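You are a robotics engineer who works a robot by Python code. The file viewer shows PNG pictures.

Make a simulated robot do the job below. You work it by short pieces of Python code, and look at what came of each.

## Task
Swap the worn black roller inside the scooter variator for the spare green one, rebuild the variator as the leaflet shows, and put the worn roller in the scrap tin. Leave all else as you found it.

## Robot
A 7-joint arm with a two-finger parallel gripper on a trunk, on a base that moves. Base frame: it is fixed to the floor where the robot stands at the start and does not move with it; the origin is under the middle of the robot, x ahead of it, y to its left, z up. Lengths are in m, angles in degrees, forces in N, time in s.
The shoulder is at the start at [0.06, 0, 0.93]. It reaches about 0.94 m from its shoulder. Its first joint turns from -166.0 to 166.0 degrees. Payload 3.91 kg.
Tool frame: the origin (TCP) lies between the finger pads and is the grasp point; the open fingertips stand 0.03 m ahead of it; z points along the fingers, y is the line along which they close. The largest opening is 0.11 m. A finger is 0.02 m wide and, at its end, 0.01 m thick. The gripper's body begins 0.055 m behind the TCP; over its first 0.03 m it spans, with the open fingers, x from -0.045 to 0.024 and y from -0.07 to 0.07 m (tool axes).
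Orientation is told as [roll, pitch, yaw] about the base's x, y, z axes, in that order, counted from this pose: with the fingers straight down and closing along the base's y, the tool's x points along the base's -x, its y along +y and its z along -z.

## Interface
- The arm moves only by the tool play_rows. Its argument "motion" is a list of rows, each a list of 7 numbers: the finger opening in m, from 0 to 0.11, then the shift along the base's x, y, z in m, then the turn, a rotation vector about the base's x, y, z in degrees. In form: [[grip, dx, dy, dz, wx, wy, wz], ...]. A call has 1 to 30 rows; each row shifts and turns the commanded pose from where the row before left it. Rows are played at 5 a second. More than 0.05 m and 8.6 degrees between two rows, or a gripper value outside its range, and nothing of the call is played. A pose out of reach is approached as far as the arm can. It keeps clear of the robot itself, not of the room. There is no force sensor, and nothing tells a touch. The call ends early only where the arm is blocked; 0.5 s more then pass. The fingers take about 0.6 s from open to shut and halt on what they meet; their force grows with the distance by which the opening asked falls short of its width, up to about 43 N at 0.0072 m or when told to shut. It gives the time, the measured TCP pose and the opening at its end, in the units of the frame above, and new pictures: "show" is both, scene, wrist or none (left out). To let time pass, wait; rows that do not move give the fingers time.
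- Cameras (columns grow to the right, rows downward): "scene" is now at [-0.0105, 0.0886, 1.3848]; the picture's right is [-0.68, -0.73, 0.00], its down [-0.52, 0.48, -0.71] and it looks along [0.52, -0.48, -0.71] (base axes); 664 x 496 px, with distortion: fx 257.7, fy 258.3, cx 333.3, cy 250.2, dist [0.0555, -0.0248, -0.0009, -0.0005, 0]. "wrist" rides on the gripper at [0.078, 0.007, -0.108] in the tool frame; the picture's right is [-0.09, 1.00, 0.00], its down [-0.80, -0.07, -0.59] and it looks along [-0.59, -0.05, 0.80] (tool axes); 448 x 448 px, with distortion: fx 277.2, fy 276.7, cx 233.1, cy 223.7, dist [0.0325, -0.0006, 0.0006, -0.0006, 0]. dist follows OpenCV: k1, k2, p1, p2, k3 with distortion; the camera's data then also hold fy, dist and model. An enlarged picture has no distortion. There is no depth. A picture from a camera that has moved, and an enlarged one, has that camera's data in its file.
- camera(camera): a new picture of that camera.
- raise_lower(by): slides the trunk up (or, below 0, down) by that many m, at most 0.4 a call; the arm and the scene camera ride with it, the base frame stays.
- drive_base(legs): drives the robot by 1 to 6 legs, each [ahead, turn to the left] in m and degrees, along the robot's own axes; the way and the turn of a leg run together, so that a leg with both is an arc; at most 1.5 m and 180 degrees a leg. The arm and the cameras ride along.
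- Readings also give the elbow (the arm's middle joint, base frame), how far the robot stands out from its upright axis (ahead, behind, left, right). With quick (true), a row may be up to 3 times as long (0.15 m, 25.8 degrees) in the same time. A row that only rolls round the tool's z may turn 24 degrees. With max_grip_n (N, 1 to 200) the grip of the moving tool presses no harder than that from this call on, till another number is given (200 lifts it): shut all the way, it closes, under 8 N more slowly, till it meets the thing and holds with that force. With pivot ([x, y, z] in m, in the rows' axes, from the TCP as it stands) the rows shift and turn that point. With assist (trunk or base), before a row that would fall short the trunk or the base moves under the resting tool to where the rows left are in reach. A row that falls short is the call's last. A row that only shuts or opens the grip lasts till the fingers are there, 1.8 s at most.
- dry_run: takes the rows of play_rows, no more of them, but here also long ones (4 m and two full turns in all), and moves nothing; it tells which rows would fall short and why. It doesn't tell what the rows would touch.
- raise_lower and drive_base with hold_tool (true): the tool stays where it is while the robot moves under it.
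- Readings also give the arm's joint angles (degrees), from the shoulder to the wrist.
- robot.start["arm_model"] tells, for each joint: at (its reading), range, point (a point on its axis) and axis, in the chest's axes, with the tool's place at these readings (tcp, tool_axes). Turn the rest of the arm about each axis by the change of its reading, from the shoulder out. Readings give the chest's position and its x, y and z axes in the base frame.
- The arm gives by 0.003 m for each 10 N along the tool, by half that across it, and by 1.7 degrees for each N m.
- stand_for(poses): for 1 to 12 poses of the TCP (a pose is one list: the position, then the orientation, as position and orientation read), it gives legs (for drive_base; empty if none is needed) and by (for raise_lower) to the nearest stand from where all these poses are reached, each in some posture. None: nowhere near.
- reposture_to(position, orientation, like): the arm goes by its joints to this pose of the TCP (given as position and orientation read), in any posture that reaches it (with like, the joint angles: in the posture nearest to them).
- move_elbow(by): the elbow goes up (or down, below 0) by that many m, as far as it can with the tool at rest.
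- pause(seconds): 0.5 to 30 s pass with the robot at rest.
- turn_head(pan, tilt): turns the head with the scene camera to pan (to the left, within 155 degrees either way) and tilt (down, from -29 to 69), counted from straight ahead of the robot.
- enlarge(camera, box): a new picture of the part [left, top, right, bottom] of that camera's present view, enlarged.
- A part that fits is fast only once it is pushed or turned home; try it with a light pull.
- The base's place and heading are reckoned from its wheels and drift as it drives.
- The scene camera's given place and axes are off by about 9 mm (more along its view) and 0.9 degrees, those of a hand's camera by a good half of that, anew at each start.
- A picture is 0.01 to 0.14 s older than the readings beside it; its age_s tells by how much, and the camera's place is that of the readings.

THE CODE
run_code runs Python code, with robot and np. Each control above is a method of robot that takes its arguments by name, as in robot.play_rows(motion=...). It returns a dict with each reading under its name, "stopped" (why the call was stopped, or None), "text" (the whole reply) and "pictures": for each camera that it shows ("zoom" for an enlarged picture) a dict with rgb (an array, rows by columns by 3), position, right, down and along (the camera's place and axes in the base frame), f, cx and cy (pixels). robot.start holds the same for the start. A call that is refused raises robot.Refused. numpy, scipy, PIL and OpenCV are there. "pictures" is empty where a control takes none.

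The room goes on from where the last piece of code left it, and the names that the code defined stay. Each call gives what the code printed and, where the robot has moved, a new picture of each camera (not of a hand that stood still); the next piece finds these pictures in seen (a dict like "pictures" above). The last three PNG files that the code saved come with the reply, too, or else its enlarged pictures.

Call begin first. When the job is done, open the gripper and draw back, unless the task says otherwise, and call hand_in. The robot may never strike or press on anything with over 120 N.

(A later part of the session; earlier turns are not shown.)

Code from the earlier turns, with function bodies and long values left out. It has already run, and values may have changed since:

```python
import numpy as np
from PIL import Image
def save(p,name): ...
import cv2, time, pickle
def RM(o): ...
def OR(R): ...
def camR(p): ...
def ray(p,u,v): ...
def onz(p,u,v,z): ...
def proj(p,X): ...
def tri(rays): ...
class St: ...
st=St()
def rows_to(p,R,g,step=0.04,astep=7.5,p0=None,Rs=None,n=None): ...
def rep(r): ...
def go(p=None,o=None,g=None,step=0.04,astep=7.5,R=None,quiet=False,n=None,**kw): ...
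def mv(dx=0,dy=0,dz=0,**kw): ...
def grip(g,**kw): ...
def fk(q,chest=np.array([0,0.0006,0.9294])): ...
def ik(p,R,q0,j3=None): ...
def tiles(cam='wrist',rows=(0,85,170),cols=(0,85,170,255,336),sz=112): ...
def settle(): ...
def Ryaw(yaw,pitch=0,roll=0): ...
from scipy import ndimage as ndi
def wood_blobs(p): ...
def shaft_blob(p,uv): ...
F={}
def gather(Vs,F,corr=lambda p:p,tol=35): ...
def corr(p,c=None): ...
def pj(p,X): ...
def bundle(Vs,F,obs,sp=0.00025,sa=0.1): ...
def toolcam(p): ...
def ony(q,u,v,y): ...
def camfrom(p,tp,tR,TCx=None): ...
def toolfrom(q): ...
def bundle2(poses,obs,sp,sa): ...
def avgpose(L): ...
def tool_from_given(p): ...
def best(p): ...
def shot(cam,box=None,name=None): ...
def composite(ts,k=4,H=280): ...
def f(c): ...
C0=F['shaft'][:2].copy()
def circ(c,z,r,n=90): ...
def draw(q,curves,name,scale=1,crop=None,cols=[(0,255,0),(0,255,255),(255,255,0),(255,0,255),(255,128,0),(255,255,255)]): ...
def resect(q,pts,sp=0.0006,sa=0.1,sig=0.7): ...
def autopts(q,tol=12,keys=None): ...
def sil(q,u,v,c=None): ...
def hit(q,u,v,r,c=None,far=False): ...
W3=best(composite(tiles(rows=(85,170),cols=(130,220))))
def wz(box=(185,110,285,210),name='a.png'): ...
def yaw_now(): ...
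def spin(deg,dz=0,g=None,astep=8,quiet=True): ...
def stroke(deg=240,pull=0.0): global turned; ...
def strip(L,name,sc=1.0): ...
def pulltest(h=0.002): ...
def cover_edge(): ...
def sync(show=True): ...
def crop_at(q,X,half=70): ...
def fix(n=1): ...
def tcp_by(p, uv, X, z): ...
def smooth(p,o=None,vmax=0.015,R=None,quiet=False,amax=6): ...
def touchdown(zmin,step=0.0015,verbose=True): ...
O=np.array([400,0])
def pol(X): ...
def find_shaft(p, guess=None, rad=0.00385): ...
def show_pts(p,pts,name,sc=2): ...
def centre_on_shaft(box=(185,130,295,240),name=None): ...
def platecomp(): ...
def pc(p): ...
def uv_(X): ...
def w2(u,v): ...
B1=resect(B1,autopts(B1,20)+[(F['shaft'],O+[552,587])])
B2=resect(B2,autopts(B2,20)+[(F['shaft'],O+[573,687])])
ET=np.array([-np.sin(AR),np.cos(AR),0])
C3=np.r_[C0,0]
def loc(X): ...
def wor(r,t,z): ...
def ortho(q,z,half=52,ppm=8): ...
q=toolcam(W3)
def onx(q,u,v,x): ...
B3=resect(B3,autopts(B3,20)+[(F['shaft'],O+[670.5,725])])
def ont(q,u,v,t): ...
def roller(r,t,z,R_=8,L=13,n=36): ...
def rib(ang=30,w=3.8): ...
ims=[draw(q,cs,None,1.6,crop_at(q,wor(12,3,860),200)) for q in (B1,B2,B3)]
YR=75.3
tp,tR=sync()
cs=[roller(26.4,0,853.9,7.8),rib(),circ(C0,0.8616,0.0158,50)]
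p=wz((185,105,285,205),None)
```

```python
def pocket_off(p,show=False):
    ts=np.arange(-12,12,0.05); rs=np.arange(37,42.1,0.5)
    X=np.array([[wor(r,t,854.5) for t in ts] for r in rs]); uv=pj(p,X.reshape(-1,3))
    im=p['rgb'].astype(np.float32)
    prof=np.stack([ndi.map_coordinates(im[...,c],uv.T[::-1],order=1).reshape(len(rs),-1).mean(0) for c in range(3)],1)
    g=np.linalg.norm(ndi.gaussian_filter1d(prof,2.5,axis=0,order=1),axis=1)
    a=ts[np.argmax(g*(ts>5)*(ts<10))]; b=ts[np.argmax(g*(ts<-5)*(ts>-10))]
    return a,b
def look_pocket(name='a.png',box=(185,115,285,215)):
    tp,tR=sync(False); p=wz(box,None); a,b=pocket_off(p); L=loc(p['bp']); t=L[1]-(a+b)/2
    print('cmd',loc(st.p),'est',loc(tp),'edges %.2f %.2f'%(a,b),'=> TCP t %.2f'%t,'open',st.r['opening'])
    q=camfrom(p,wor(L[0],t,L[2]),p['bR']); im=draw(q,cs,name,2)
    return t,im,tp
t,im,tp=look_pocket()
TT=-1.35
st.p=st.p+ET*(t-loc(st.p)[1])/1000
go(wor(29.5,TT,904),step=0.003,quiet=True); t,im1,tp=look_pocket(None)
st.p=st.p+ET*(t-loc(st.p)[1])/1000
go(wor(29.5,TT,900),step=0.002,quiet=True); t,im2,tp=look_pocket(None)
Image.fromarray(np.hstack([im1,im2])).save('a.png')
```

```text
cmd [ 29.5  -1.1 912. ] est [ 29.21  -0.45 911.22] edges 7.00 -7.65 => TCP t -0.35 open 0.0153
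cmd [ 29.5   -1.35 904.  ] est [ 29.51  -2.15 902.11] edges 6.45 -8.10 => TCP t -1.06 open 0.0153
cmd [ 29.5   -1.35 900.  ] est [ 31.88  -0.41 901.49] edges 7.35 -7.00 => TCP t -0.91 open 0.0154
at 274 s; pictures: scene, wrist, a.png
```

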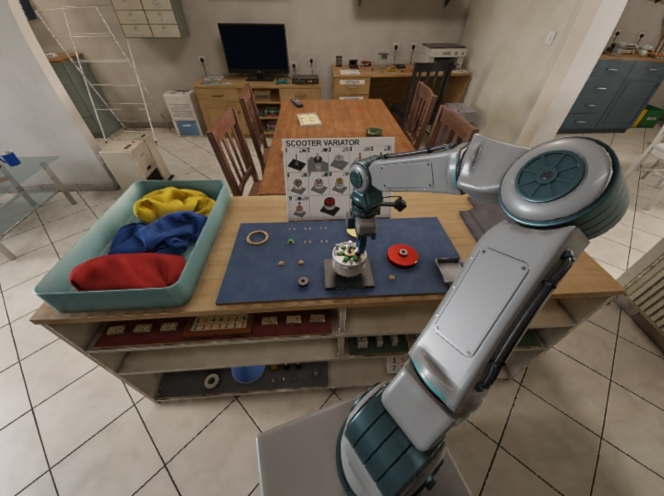

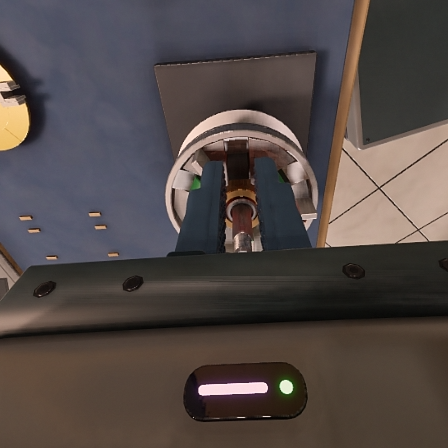

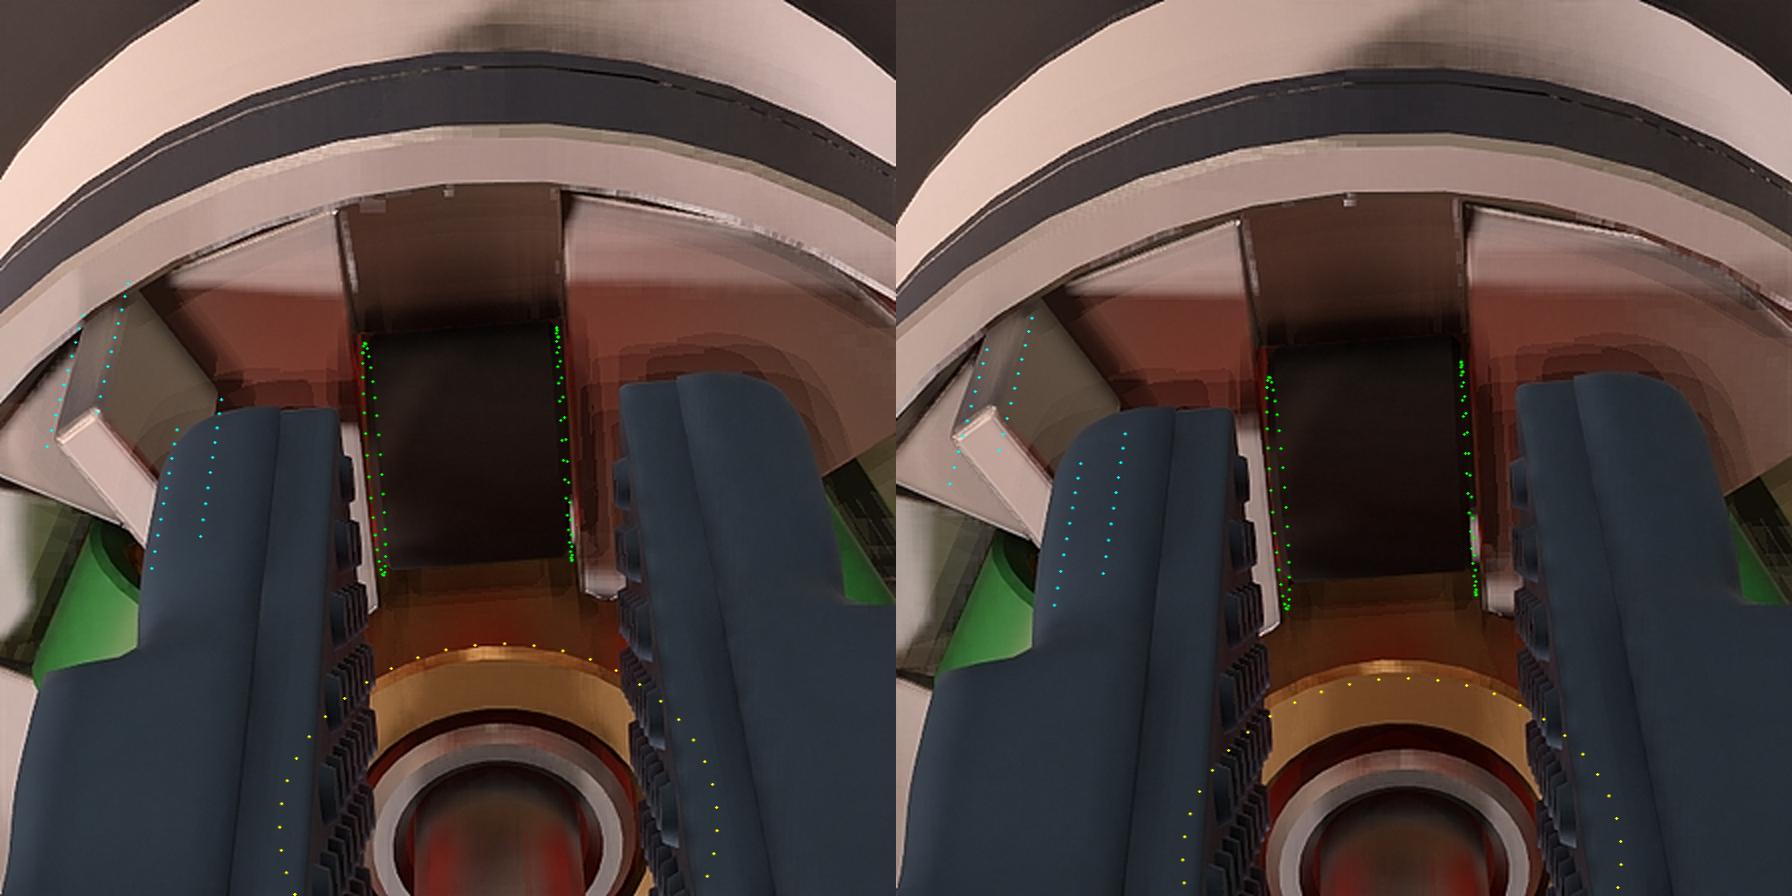

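```python
ref=shot('scene',[326,230,374,266])
go(wor(29.3,TT-0.5,900),quiet=True); t,im0,tp=look_pocket(None)
st.p=st.p+ET*(t-loc(st.p)[1])/1000
go(wor(29.3,TT,897),step=0.001,quiet=True); t,im1,tp=look_pocket(None)
go(wor(29.3,TT,894),step=0.001,quiet=True); t,im2,tp=look_pocket(None)
Image.fromarray(np.hstack([im0,im1,im2])).resize((1920,640)).save('a.png')
now=shot('scene',[326,230,374,266]); strip([ref,now],'b.png',1.3)
```

```text
cmd [ 29.3   -1.85 900.  ] est [ 32.31  -0.87 901.09] edges 6.85 -7.45 => TCP t -0.89 open 0.0155
cmd [ 29.3   -1.35 897.  ] est [ 29.4   -2.92 895.69] edges 7.25 -7.35 => TCP t -2.35 open 0.0154
cmd [ 29.3   -1.35 894.  ] est [ 30.21  -2.62 892.  ] edges 7.40 -7.20 => TCP t -2.30 open 0.0154
at 278 s; pictures: scene, wrist, a.png, b.png
```

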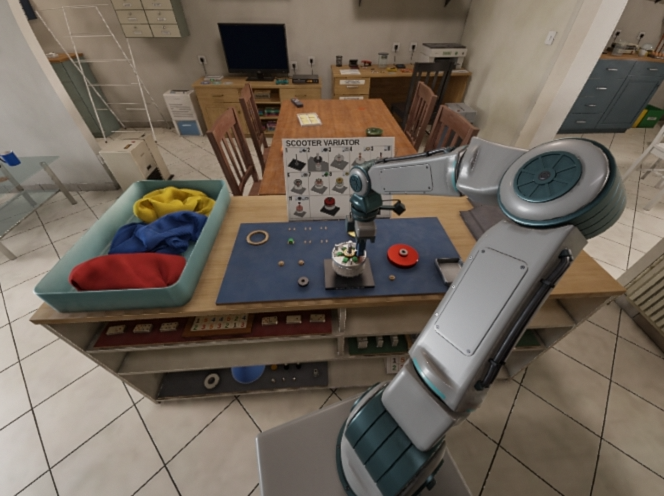

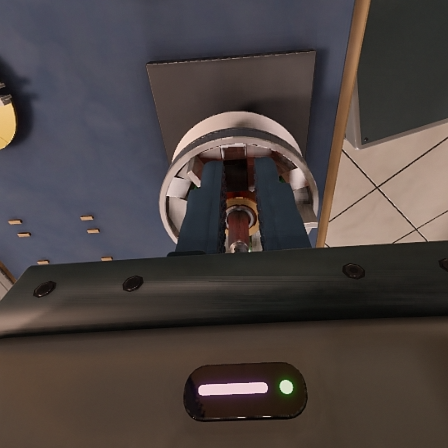

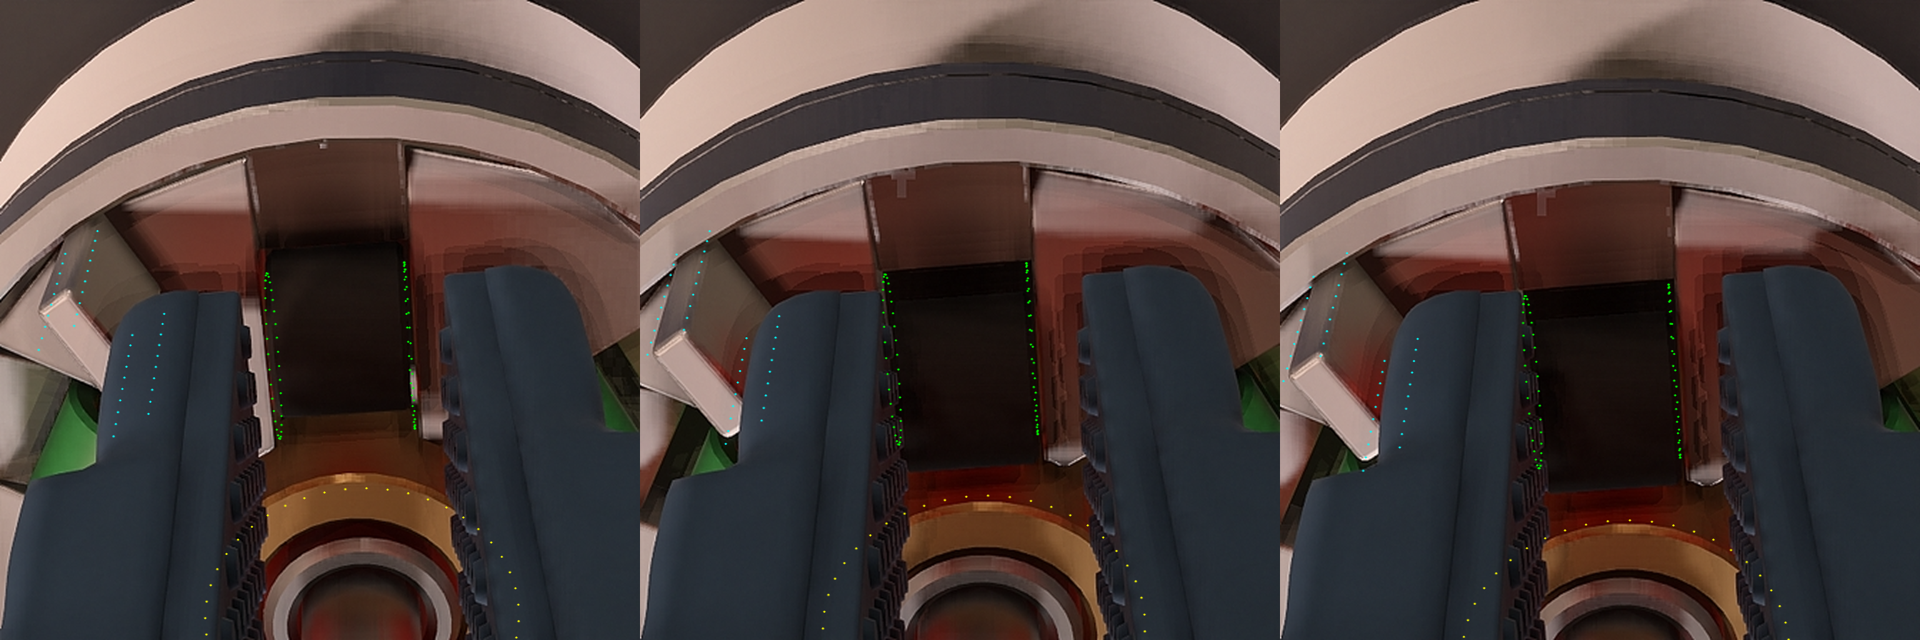

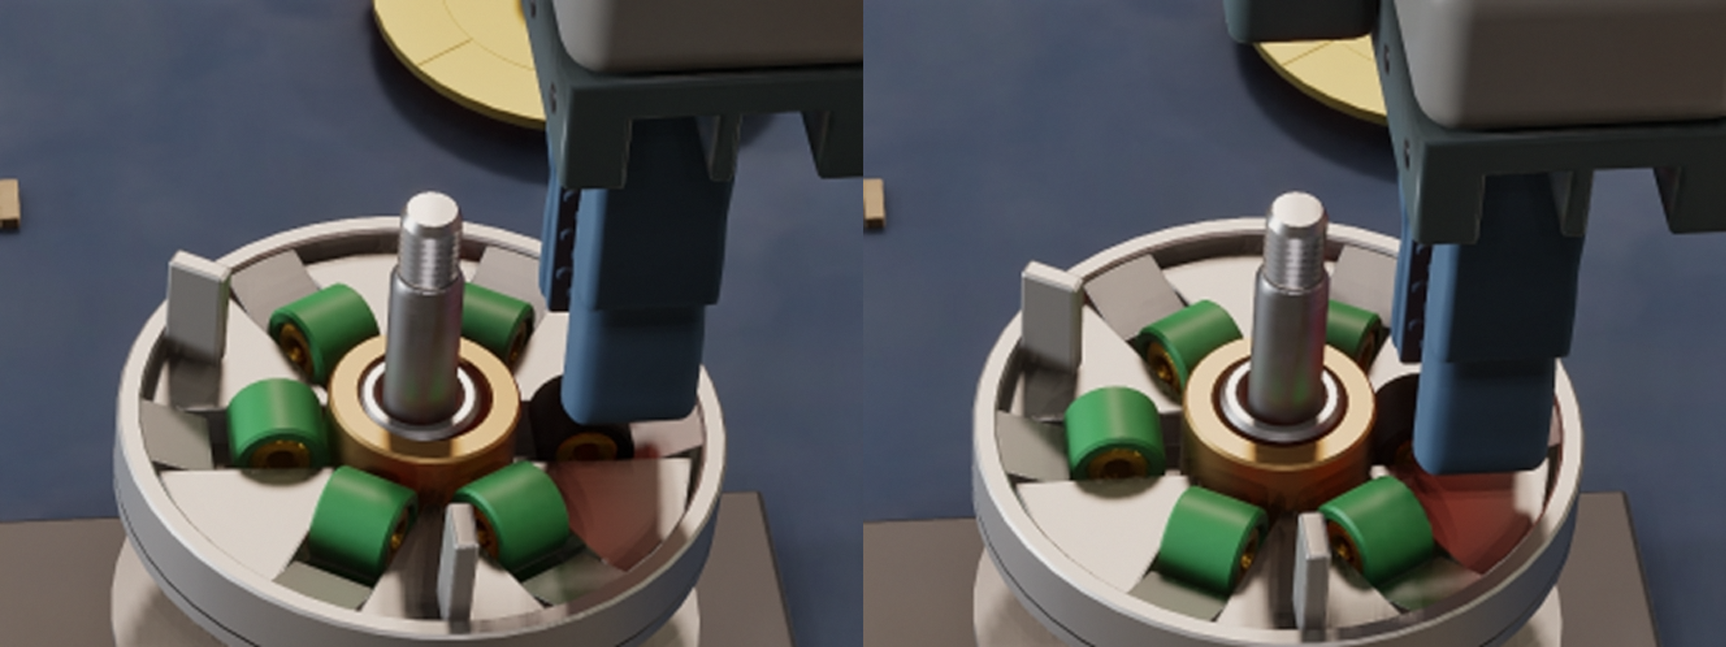

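```python
cs=[roller(24.0,0,853.9,7.8),rib(),circ(C0,0.8616,0.0158,50)]
def ontool(p,u,v,zw):
    X=onz(p,u,v,zw); return (p['bR'].T@(X-p['bp'])*1000).round(2)
ims=[];sc=[shot('scene',[326,230,374,266])]
for d in (0.6,0.6):
    go(st.p+ET*d/1000,quiet=True); t,im,tp=look_pocket(None,box=(190,130,280,220)); ims.append(im); sc.append(shot('scene',[326,230,374,266]))
Image.fromarray(np.hstack(ims)).save('a.png'); strip(sc,'b.png',0.95)
```

```text
cmd [ 29.3   -0.75 894.  ] est [ 30.15  -2.58 892.04] edges 7.55 -7.05 => TCP t -2.22 open 0.0154
cmd [ 29.3   -0.15 894.  ] est [ 29.59  -1.18 892.13] edges 8.05 -6.55 => TCP t -1.59 open 0.0154
at 279 s; pictures: scene, wrist, a.png, b.png
```

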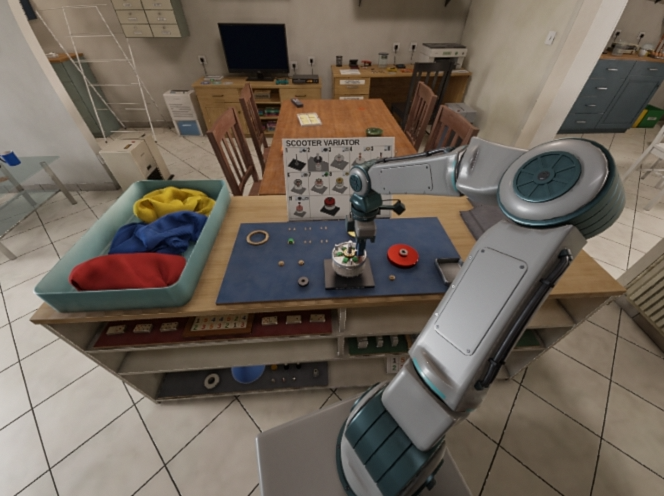

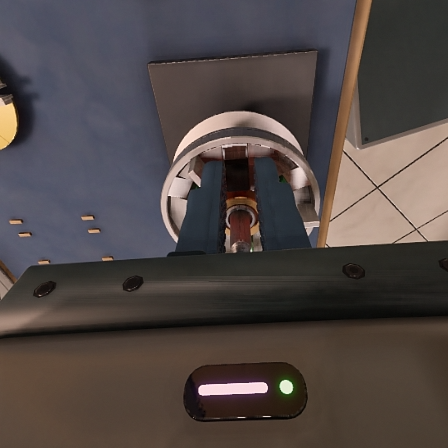

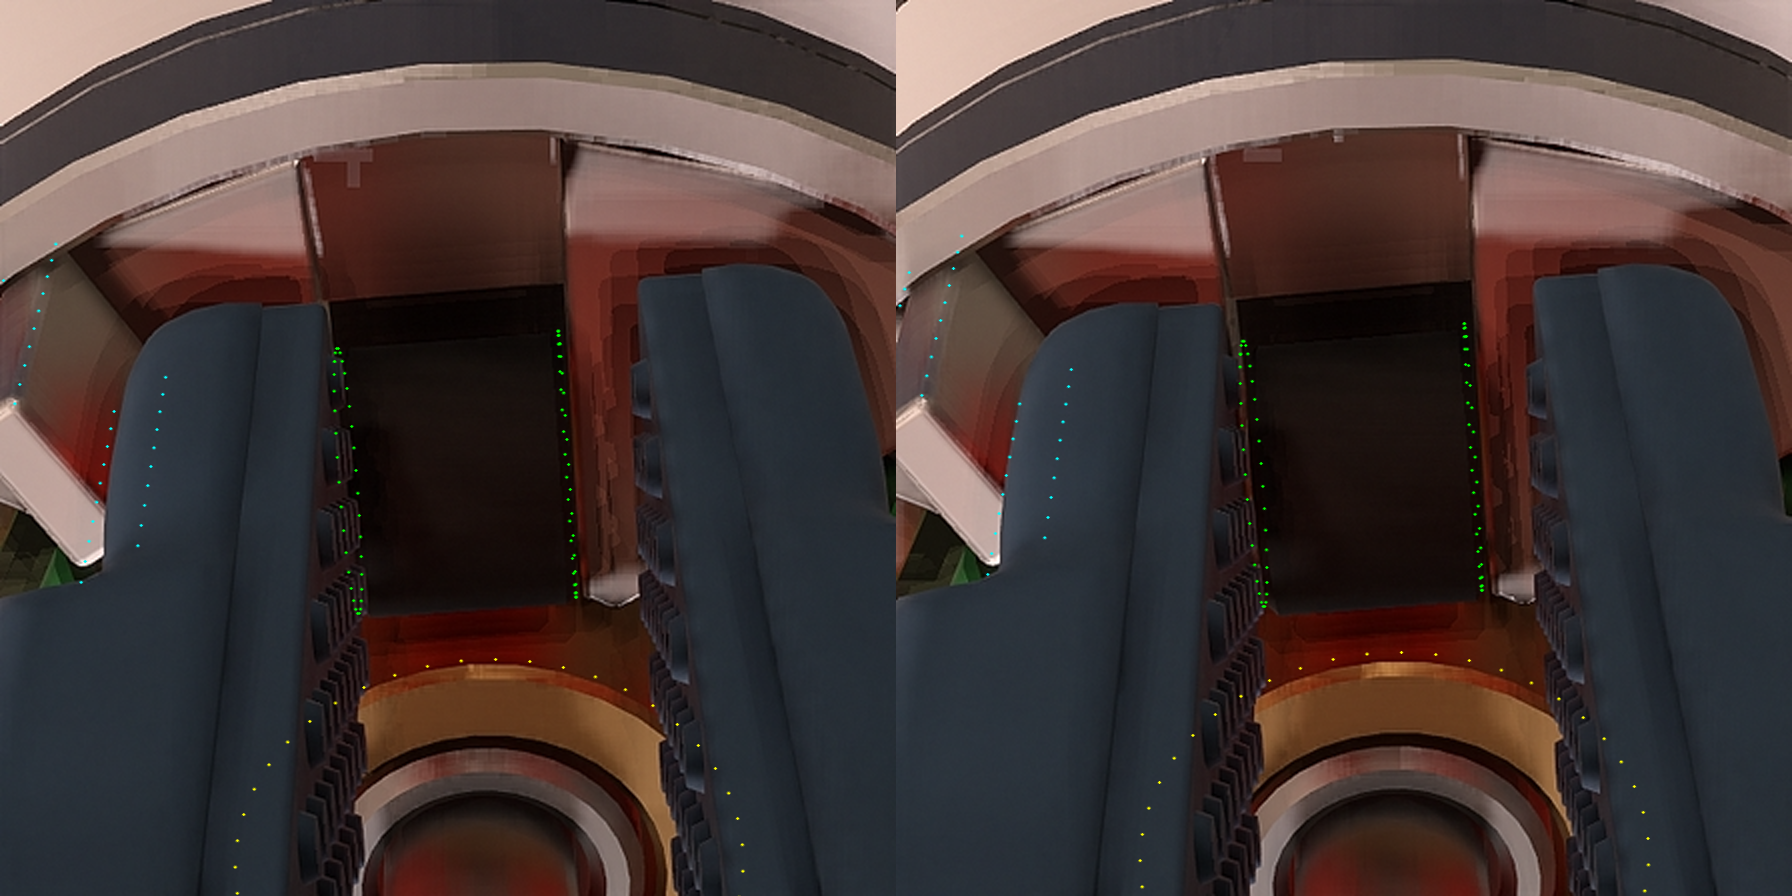

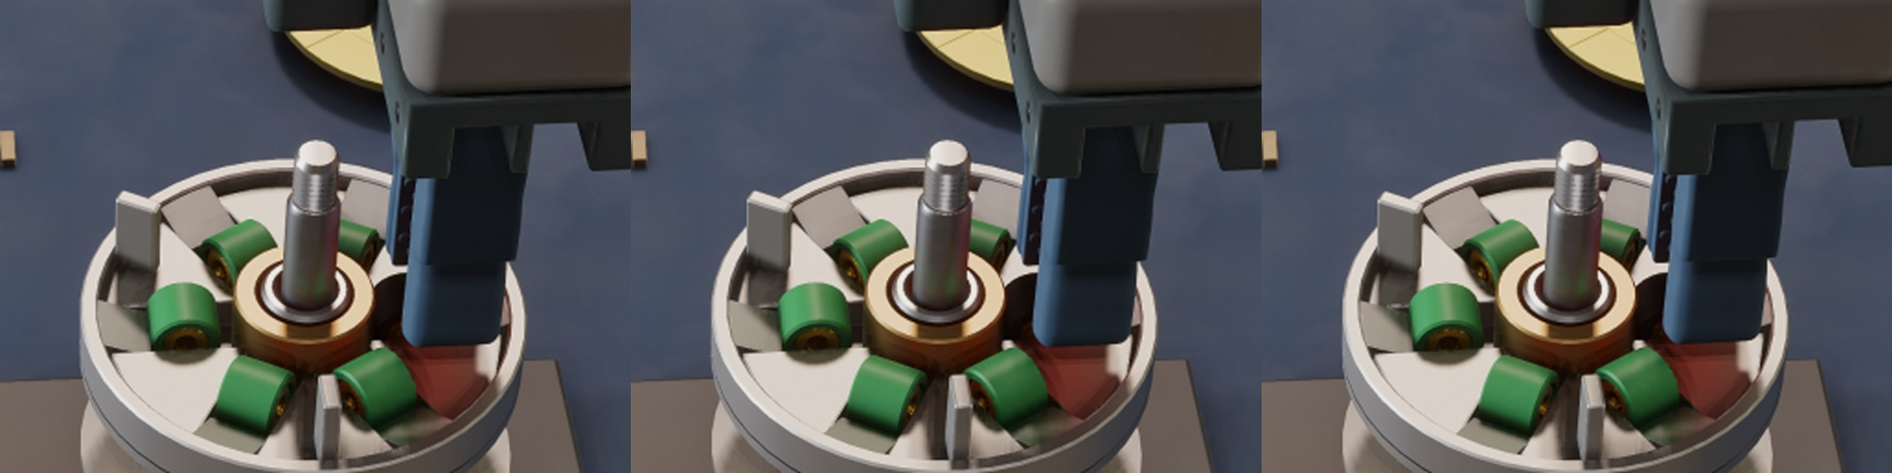

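```python
ims=[];sc=[]
go(st.p+ET*0.5/1000,quiet=True); t,im,tp=look_pocket(None,box=(190,130,280,220)); ims.append(im); sc.append(shot('scene',[326,230,374,266]))
for d in (2,2):
    mv(dz=-d/1000,step=0.0007,quiet=True); t,im,tp=look_pocket(None,box=(190,130,280,220)); ims.append(im); sc.append(shot('scene',[326,230,374,266]))
Image.fromarray(np.hstack(ims)).resize((1920,640)).save('a.png'); strip(sc,'b.png',0.95)
```

```text
cmd [ 29.3    0.35 894.  ] est [ 29.59  -1.18 892.13] edges 8.25 -6.40 => TCP t -1.60 open 0.0154
cmd [ 29.3    0.35 892.  ] est [ 29.59  -0.75 890.24] edges 8.70 -5.95 => TCP t -1.77 open 0.0153
cmd [ 29.3    0.35 890.  ] est [ 29.68  -1.61 888.01] edges 8.35 -6.40 => TCP t -1.93 open 0.0154
at 283 s; pictures: scene, wrist, a.png, b.png
```

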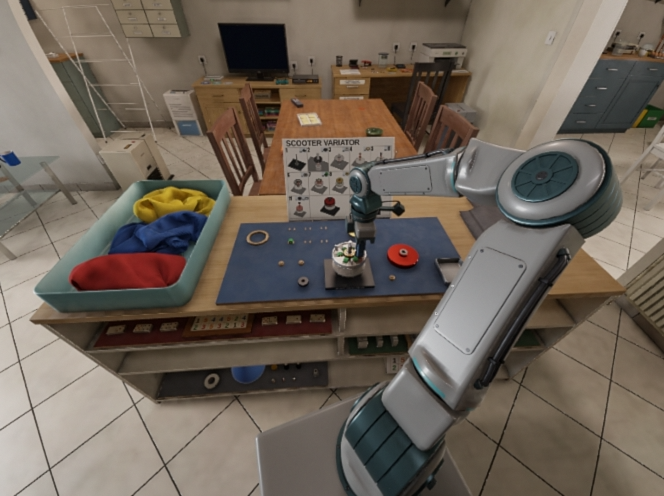

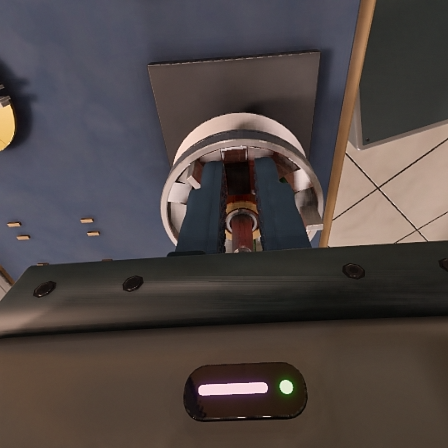

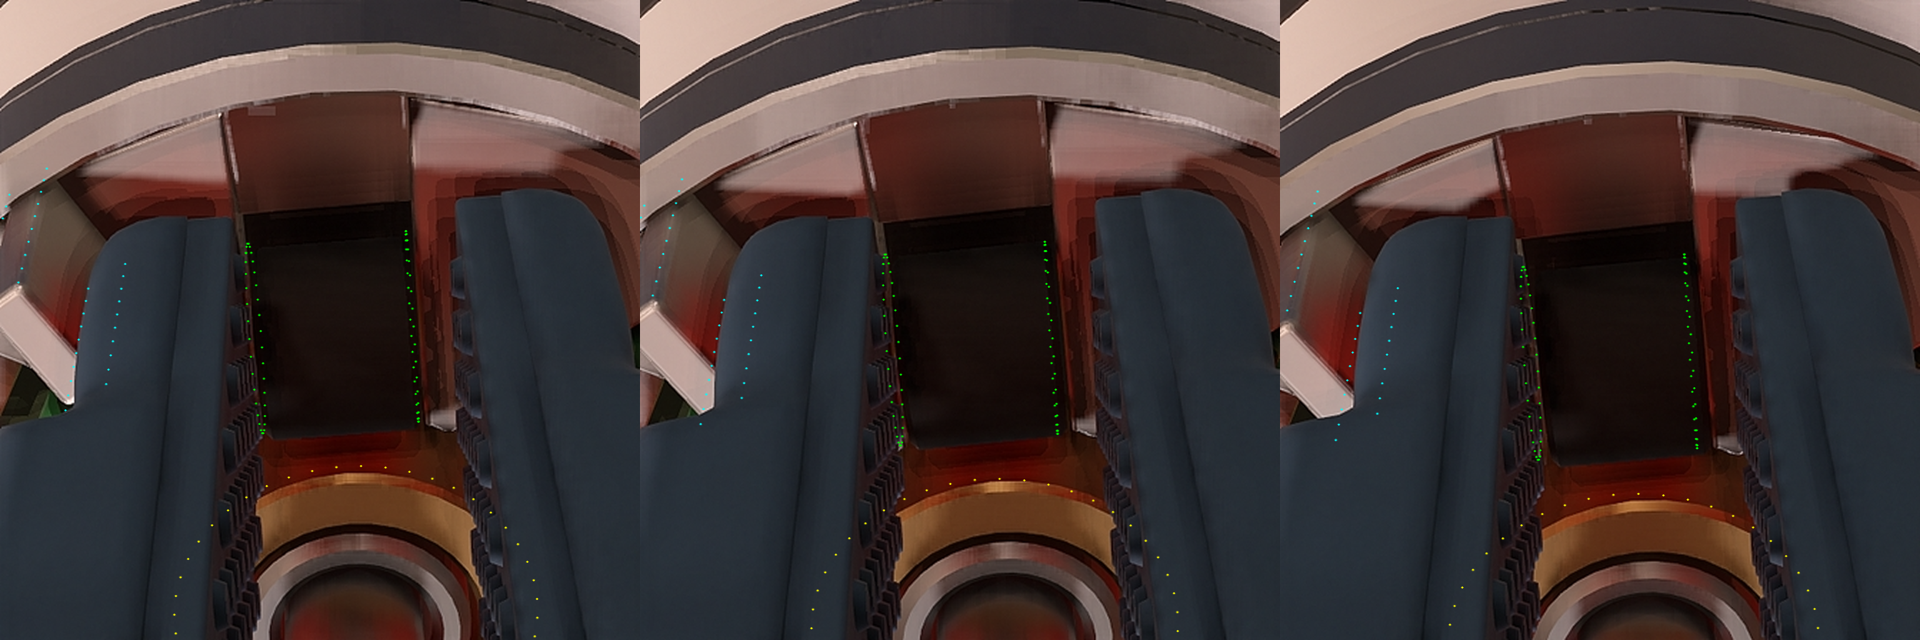

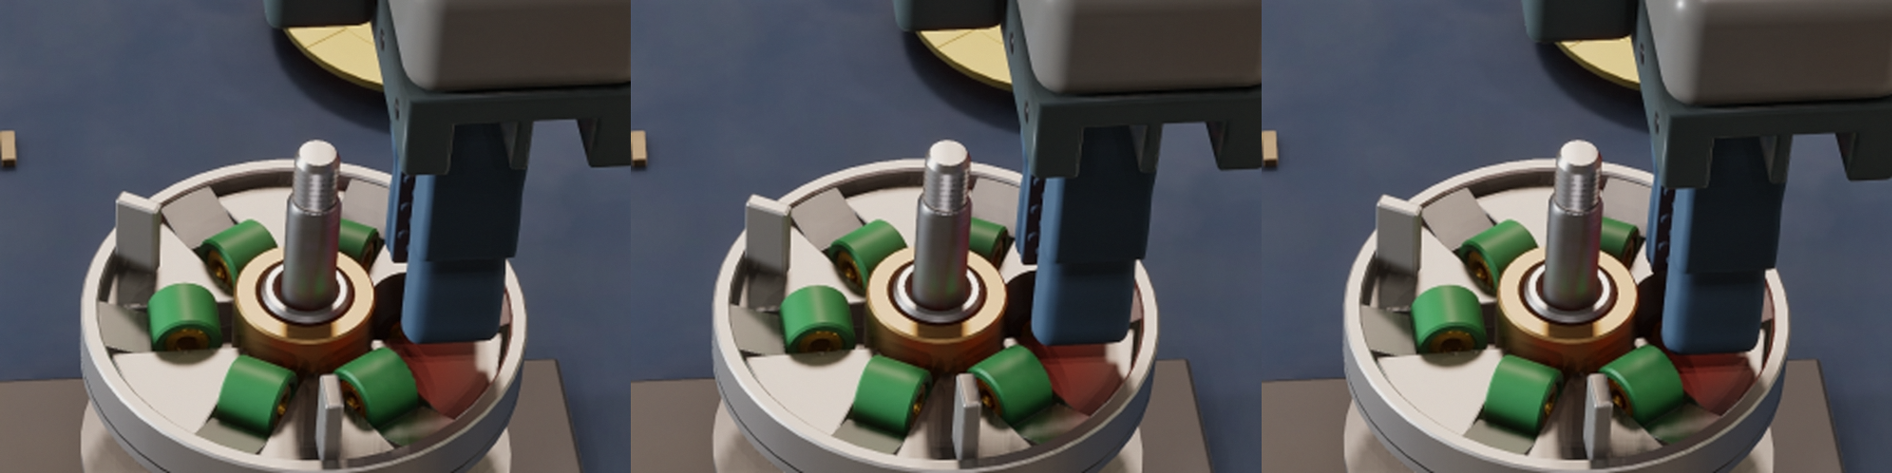

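```python
ims=[];sc=[]
for d in (1.25,1.25):
    mv(dz=-d/1000,step=0.0007,quiet=True); t,im,tp=look_pocket(None,box=(190,130,280,220)); ims.append(im); sc.append(shot('scene',[330,240,374,273]))
p=wz((205,150,275,220),None); g_=(255*(p['rgb']/255.)**0.5).astype(np.uint8)
Image.fromarray(np.hstack([ims[-1],cv2.resize(g_,(896,896),interpolation=cv2.INTER_CUBIC)])).save('a.png'); strip(sc,'b.png',1.3)
```

```text
cmd [ 29.3    0.35 888.75] est [ 28.95  -0.38 886.17] edges 9.10 -5.60 => TCP t -1.88 open 0.0154
cmd [ 29.3    0.35 887.5 ] est [ 30.11  -1.08 885.56] edges 8.60 -6.05 => TCP t -1.88 open 0.0154
at 286 s; pictures: scene, wrist, a.png, b.png
```

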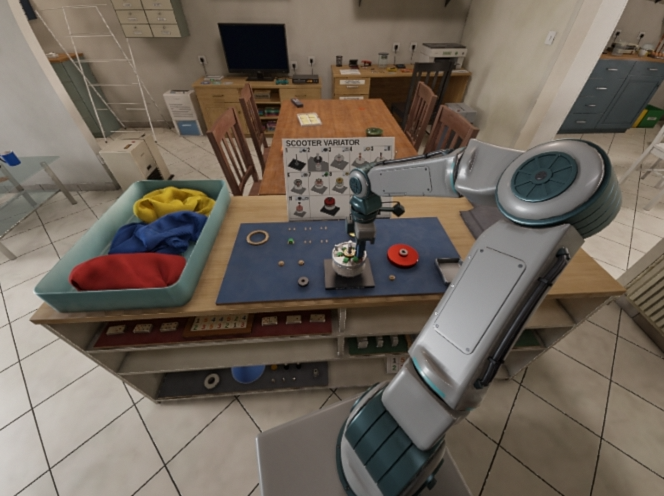

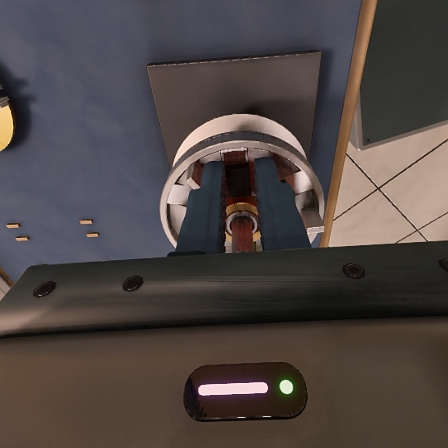

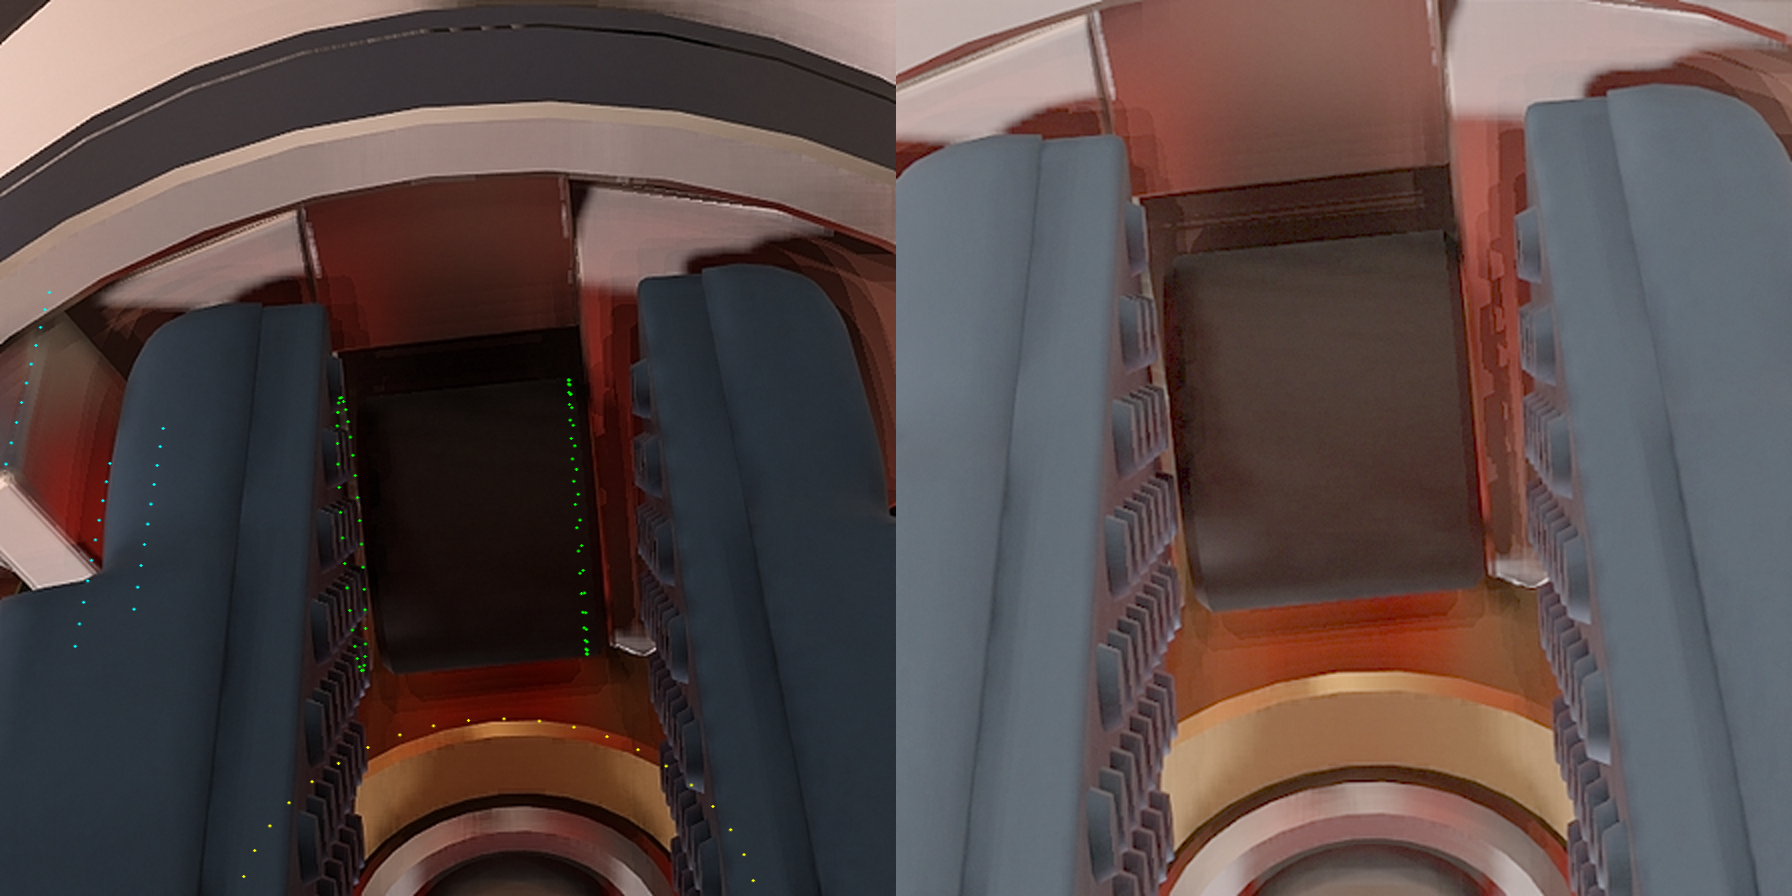

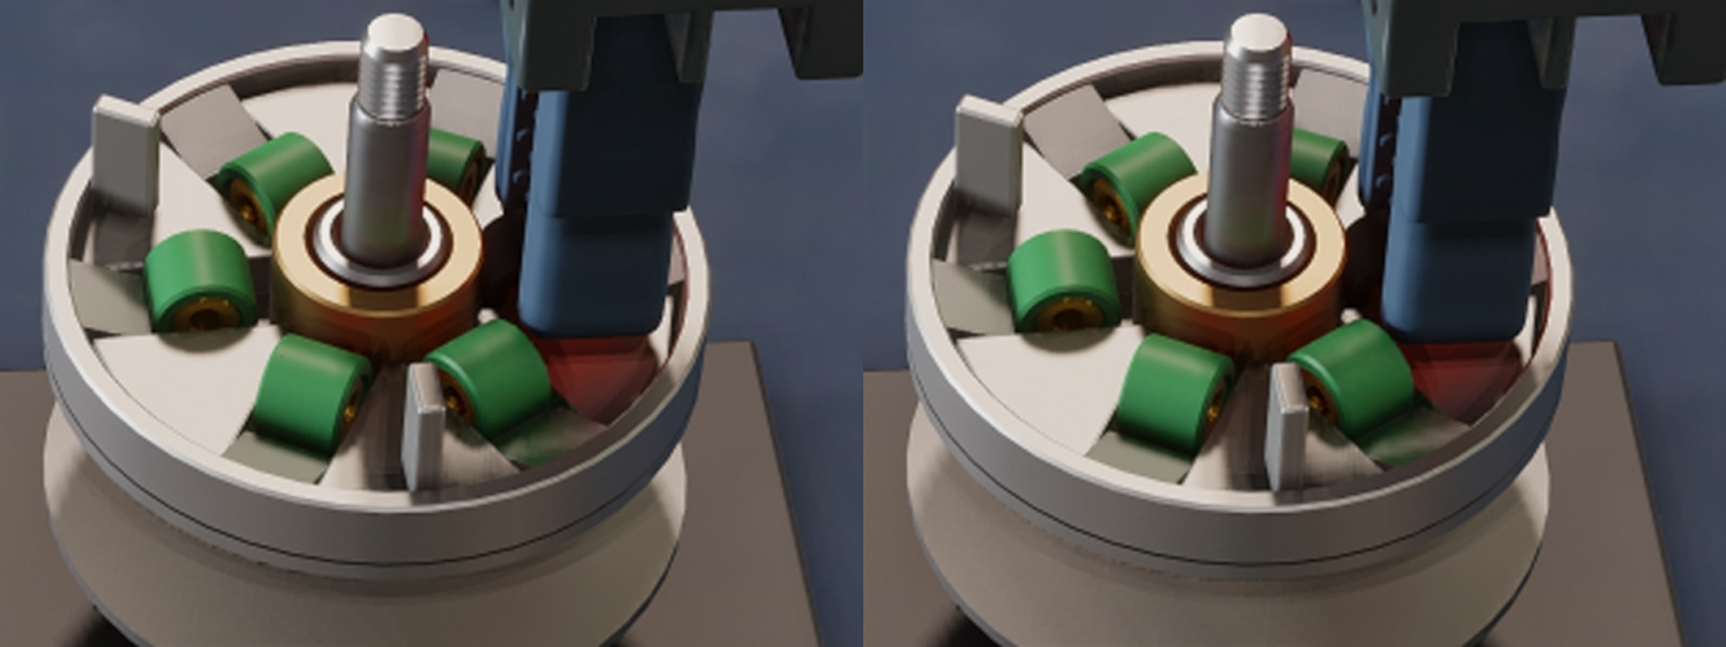

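```python
def bright(p,sc=2): return cv2.resize((255*(p['rgb']/255.)**0.55).astype(np.uint8),None,fx=sc,fy=sc,interpolation=cv2.INTER_CUBIC)
grip(0.0,max_grip_n=10); sync(); pa=wz((195,135,285,225),None); sa=shot('scene',[330,238,374,271])
mv(dz=0.004,step=0.0008); sync(); pb=wz((195,135,285,225),None); sb=shot('scene',[330,238,374,271])
Image.fromarray(np.hstack([bright(pa),bright(pb)])).save('a.png'); strip([sa,sb],'b.png',1.3)
```

```text
t 286.1 pos [0.4886, -0.1371, 0.8858] ori [-0.1, -0.3, 75.2] open 0.0121 err(mm) [-1.8 -0.5 -1.7] stopped None J [71.2, 37.9, 72.6, 110.6, -40.8, 63.2, -56.9]
sync: est-cmd mm [-1.5 -0.4 -1.9] rot [ 0.3  -0.07 -0.04] est [ 0.4889 -0.137   0.8856]
t 288.0 pos [0.4882, -0.1361, 0.8901] ori [-0.1, -0.3, 75.2] open 0.0121 err(mm) [-2.2  0.5 -1.4] stopped None J [71.5, 37.6, 73.0, 110.5, -40.3, 63.5, -57.2]
sync: est-cmd mm [-1.4  0.6 -1.4] rot [ 0.29 -0.15 -0.09] est [ 0.489  -0.136   0.8901]
at 289 s; pictures: scene, wrist, a.png, b.png
```

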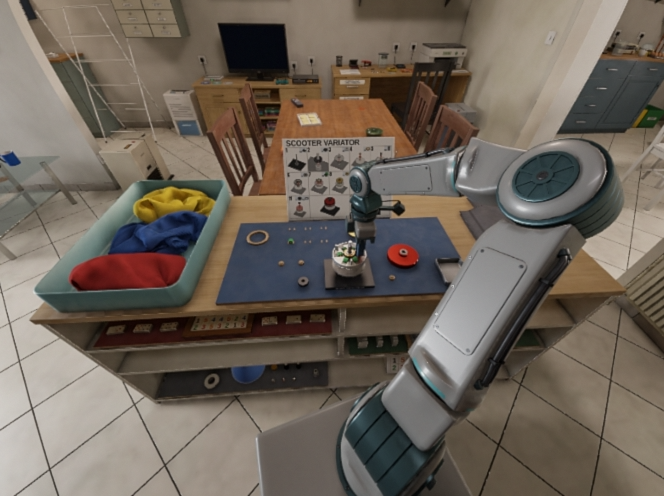

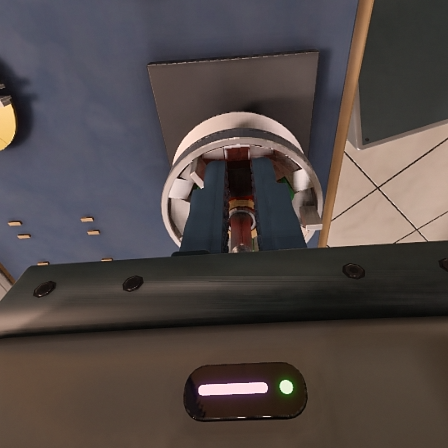

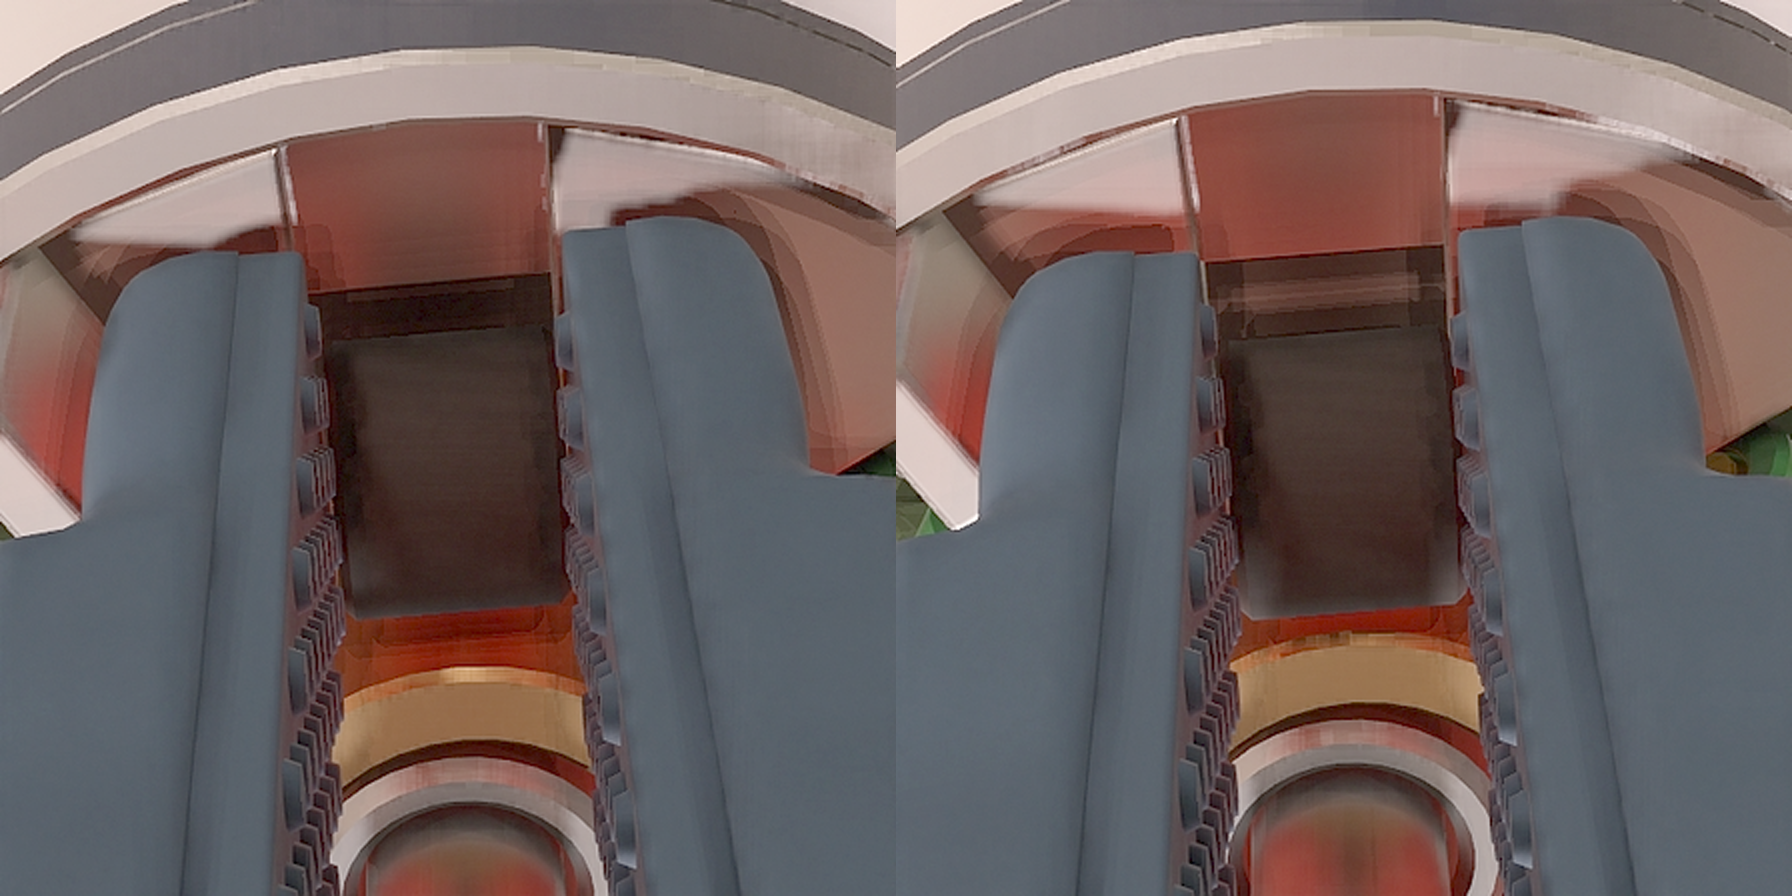

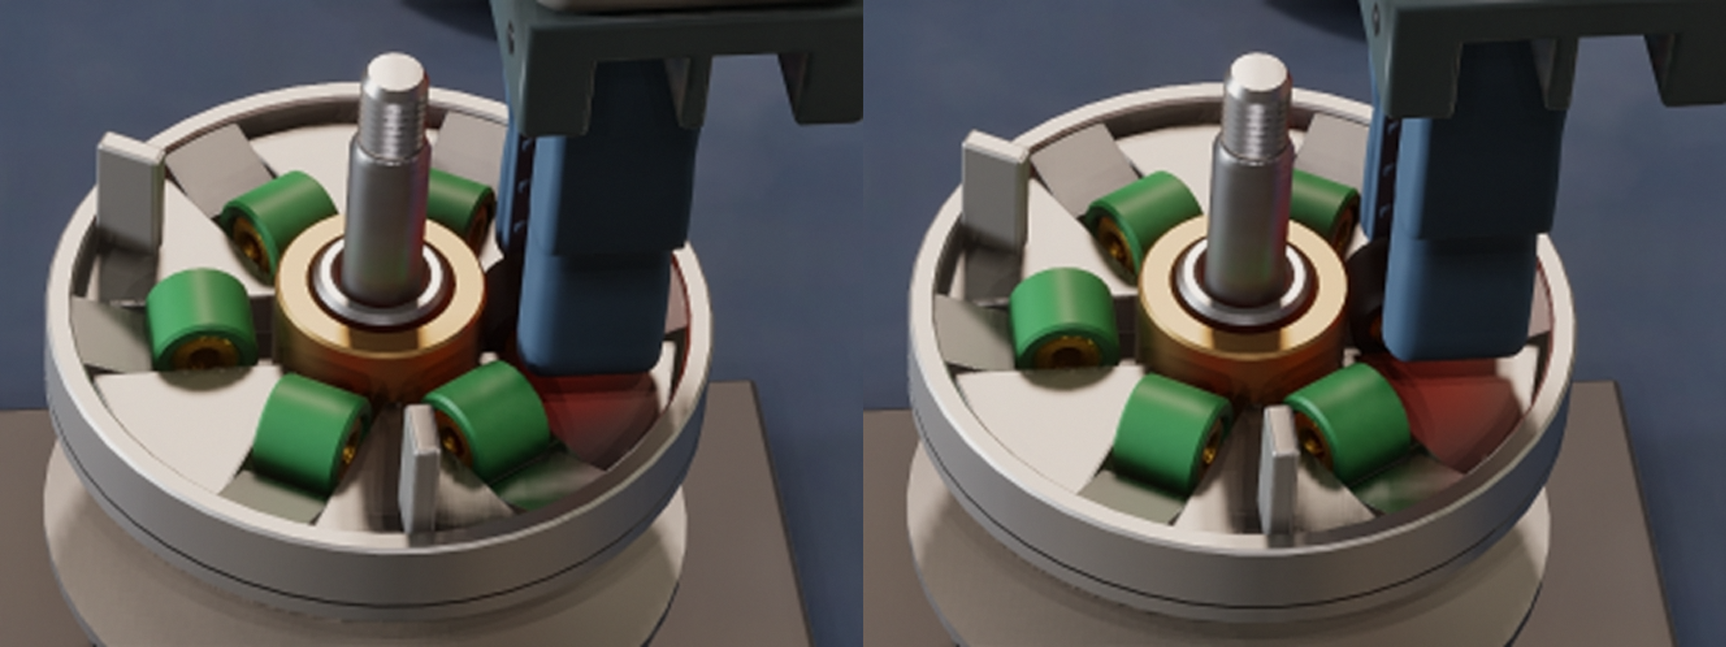

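```python
mv(dz=0.020,step=0.0015); mv(dz=0.05,step=0.008); sync()
pa=wz((185,95,295,205),None); shot('scene',[326,226,380,272],'b.png')
Sx=corr(shot('scene'))
rim=[onz(Sx,370+u*130/664,210+v*130/664,0.785) for u,v in [(340,254),(467,250),(531,368),(393,376)]]
for X in rim: print(X,uv_(X))
TIN=np.mean(rim,0); print(TIN)
smooth([TIN[0]+0.02,TIN[1],0.96],[0,0,-16],vmax=0.03); smooth([TIN[0]+0.01,TIN[1],0.89],vmax=0.02); sync()
T1=best(composite(tiles(rows=(0,85,170),cols=(85,170,255)))); Image.fromarray(np.hstack([bright(pa),T1['rgb'][0:896,400:1450]])).save('a.png')
```

```text
t 291.7 pos [0.4893, -0.1371, 0.9093] ori [-0.1, -0.3, 75.2] open 0.0121 err(mm) [-1.1 -0.5 -2.2] stopped None J [72.5, 36.2, 74.7, 108.9, -38.4, 65.7, -58.6]
t 293.4 pos [0.4897, -0.1371, 0.96] ori [-0.1, -0.3, 75.2] open 0.0121 err(mm) [-0.7 -0.5 -1.5] stopped None J [75.1, 33.5, 79.1, 104.3, -34.5, 72.0, -61.5]
sync: est-cmd mm [-0.6 -0.4 -2. ] rot [ 0.25 -0.11 -0.08] est [ 0.4898 -0.137   0.9595]
[ 0.4456 -0.3951  0.785 ] [ 0.0277 -0.2903  0.785 ]
[ 0.4229 -0.4727  0.785 ] [ 0.0268 -0.3711  0.785 ]
[ 0.3321 -0.444   0.785 ] [-0.0683 -0.368   0.785 ]
[ 0.3525 -0.365   0.785 ] [-0.0701 -0.2865  0.785 ]
[ 0.3883 -0.4192  0.785 ]
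t 299.1 pos [0.4066, -0.4201, 0.9572] ori [0.0, 0.1, -15.7] open 0.0121 err(mm) [-1.7 -0.9 -2.8] stopped None J [83.5, 34.9, 51.0, 84.6, -27.7, 73.7, -14.0]
t 300.7 pos [0.3969, -0.4179, 0.8872] ori [-0.1, 0.1, -15.7] open 0.0121 err(mm) [-1.4  1.3 -2.8] stopped None J [84.3, 38.0, 49.0, 92.2, -31.1, 64.4, -11.7]
sync: est-cmd mm [-2.   1.  -2.5] rot [-0.05  0.1   0.33] est [ 0.3962 -0.4182  0.8875]
at 301 s; pictures: scene, wrist, b.png, a.png
```

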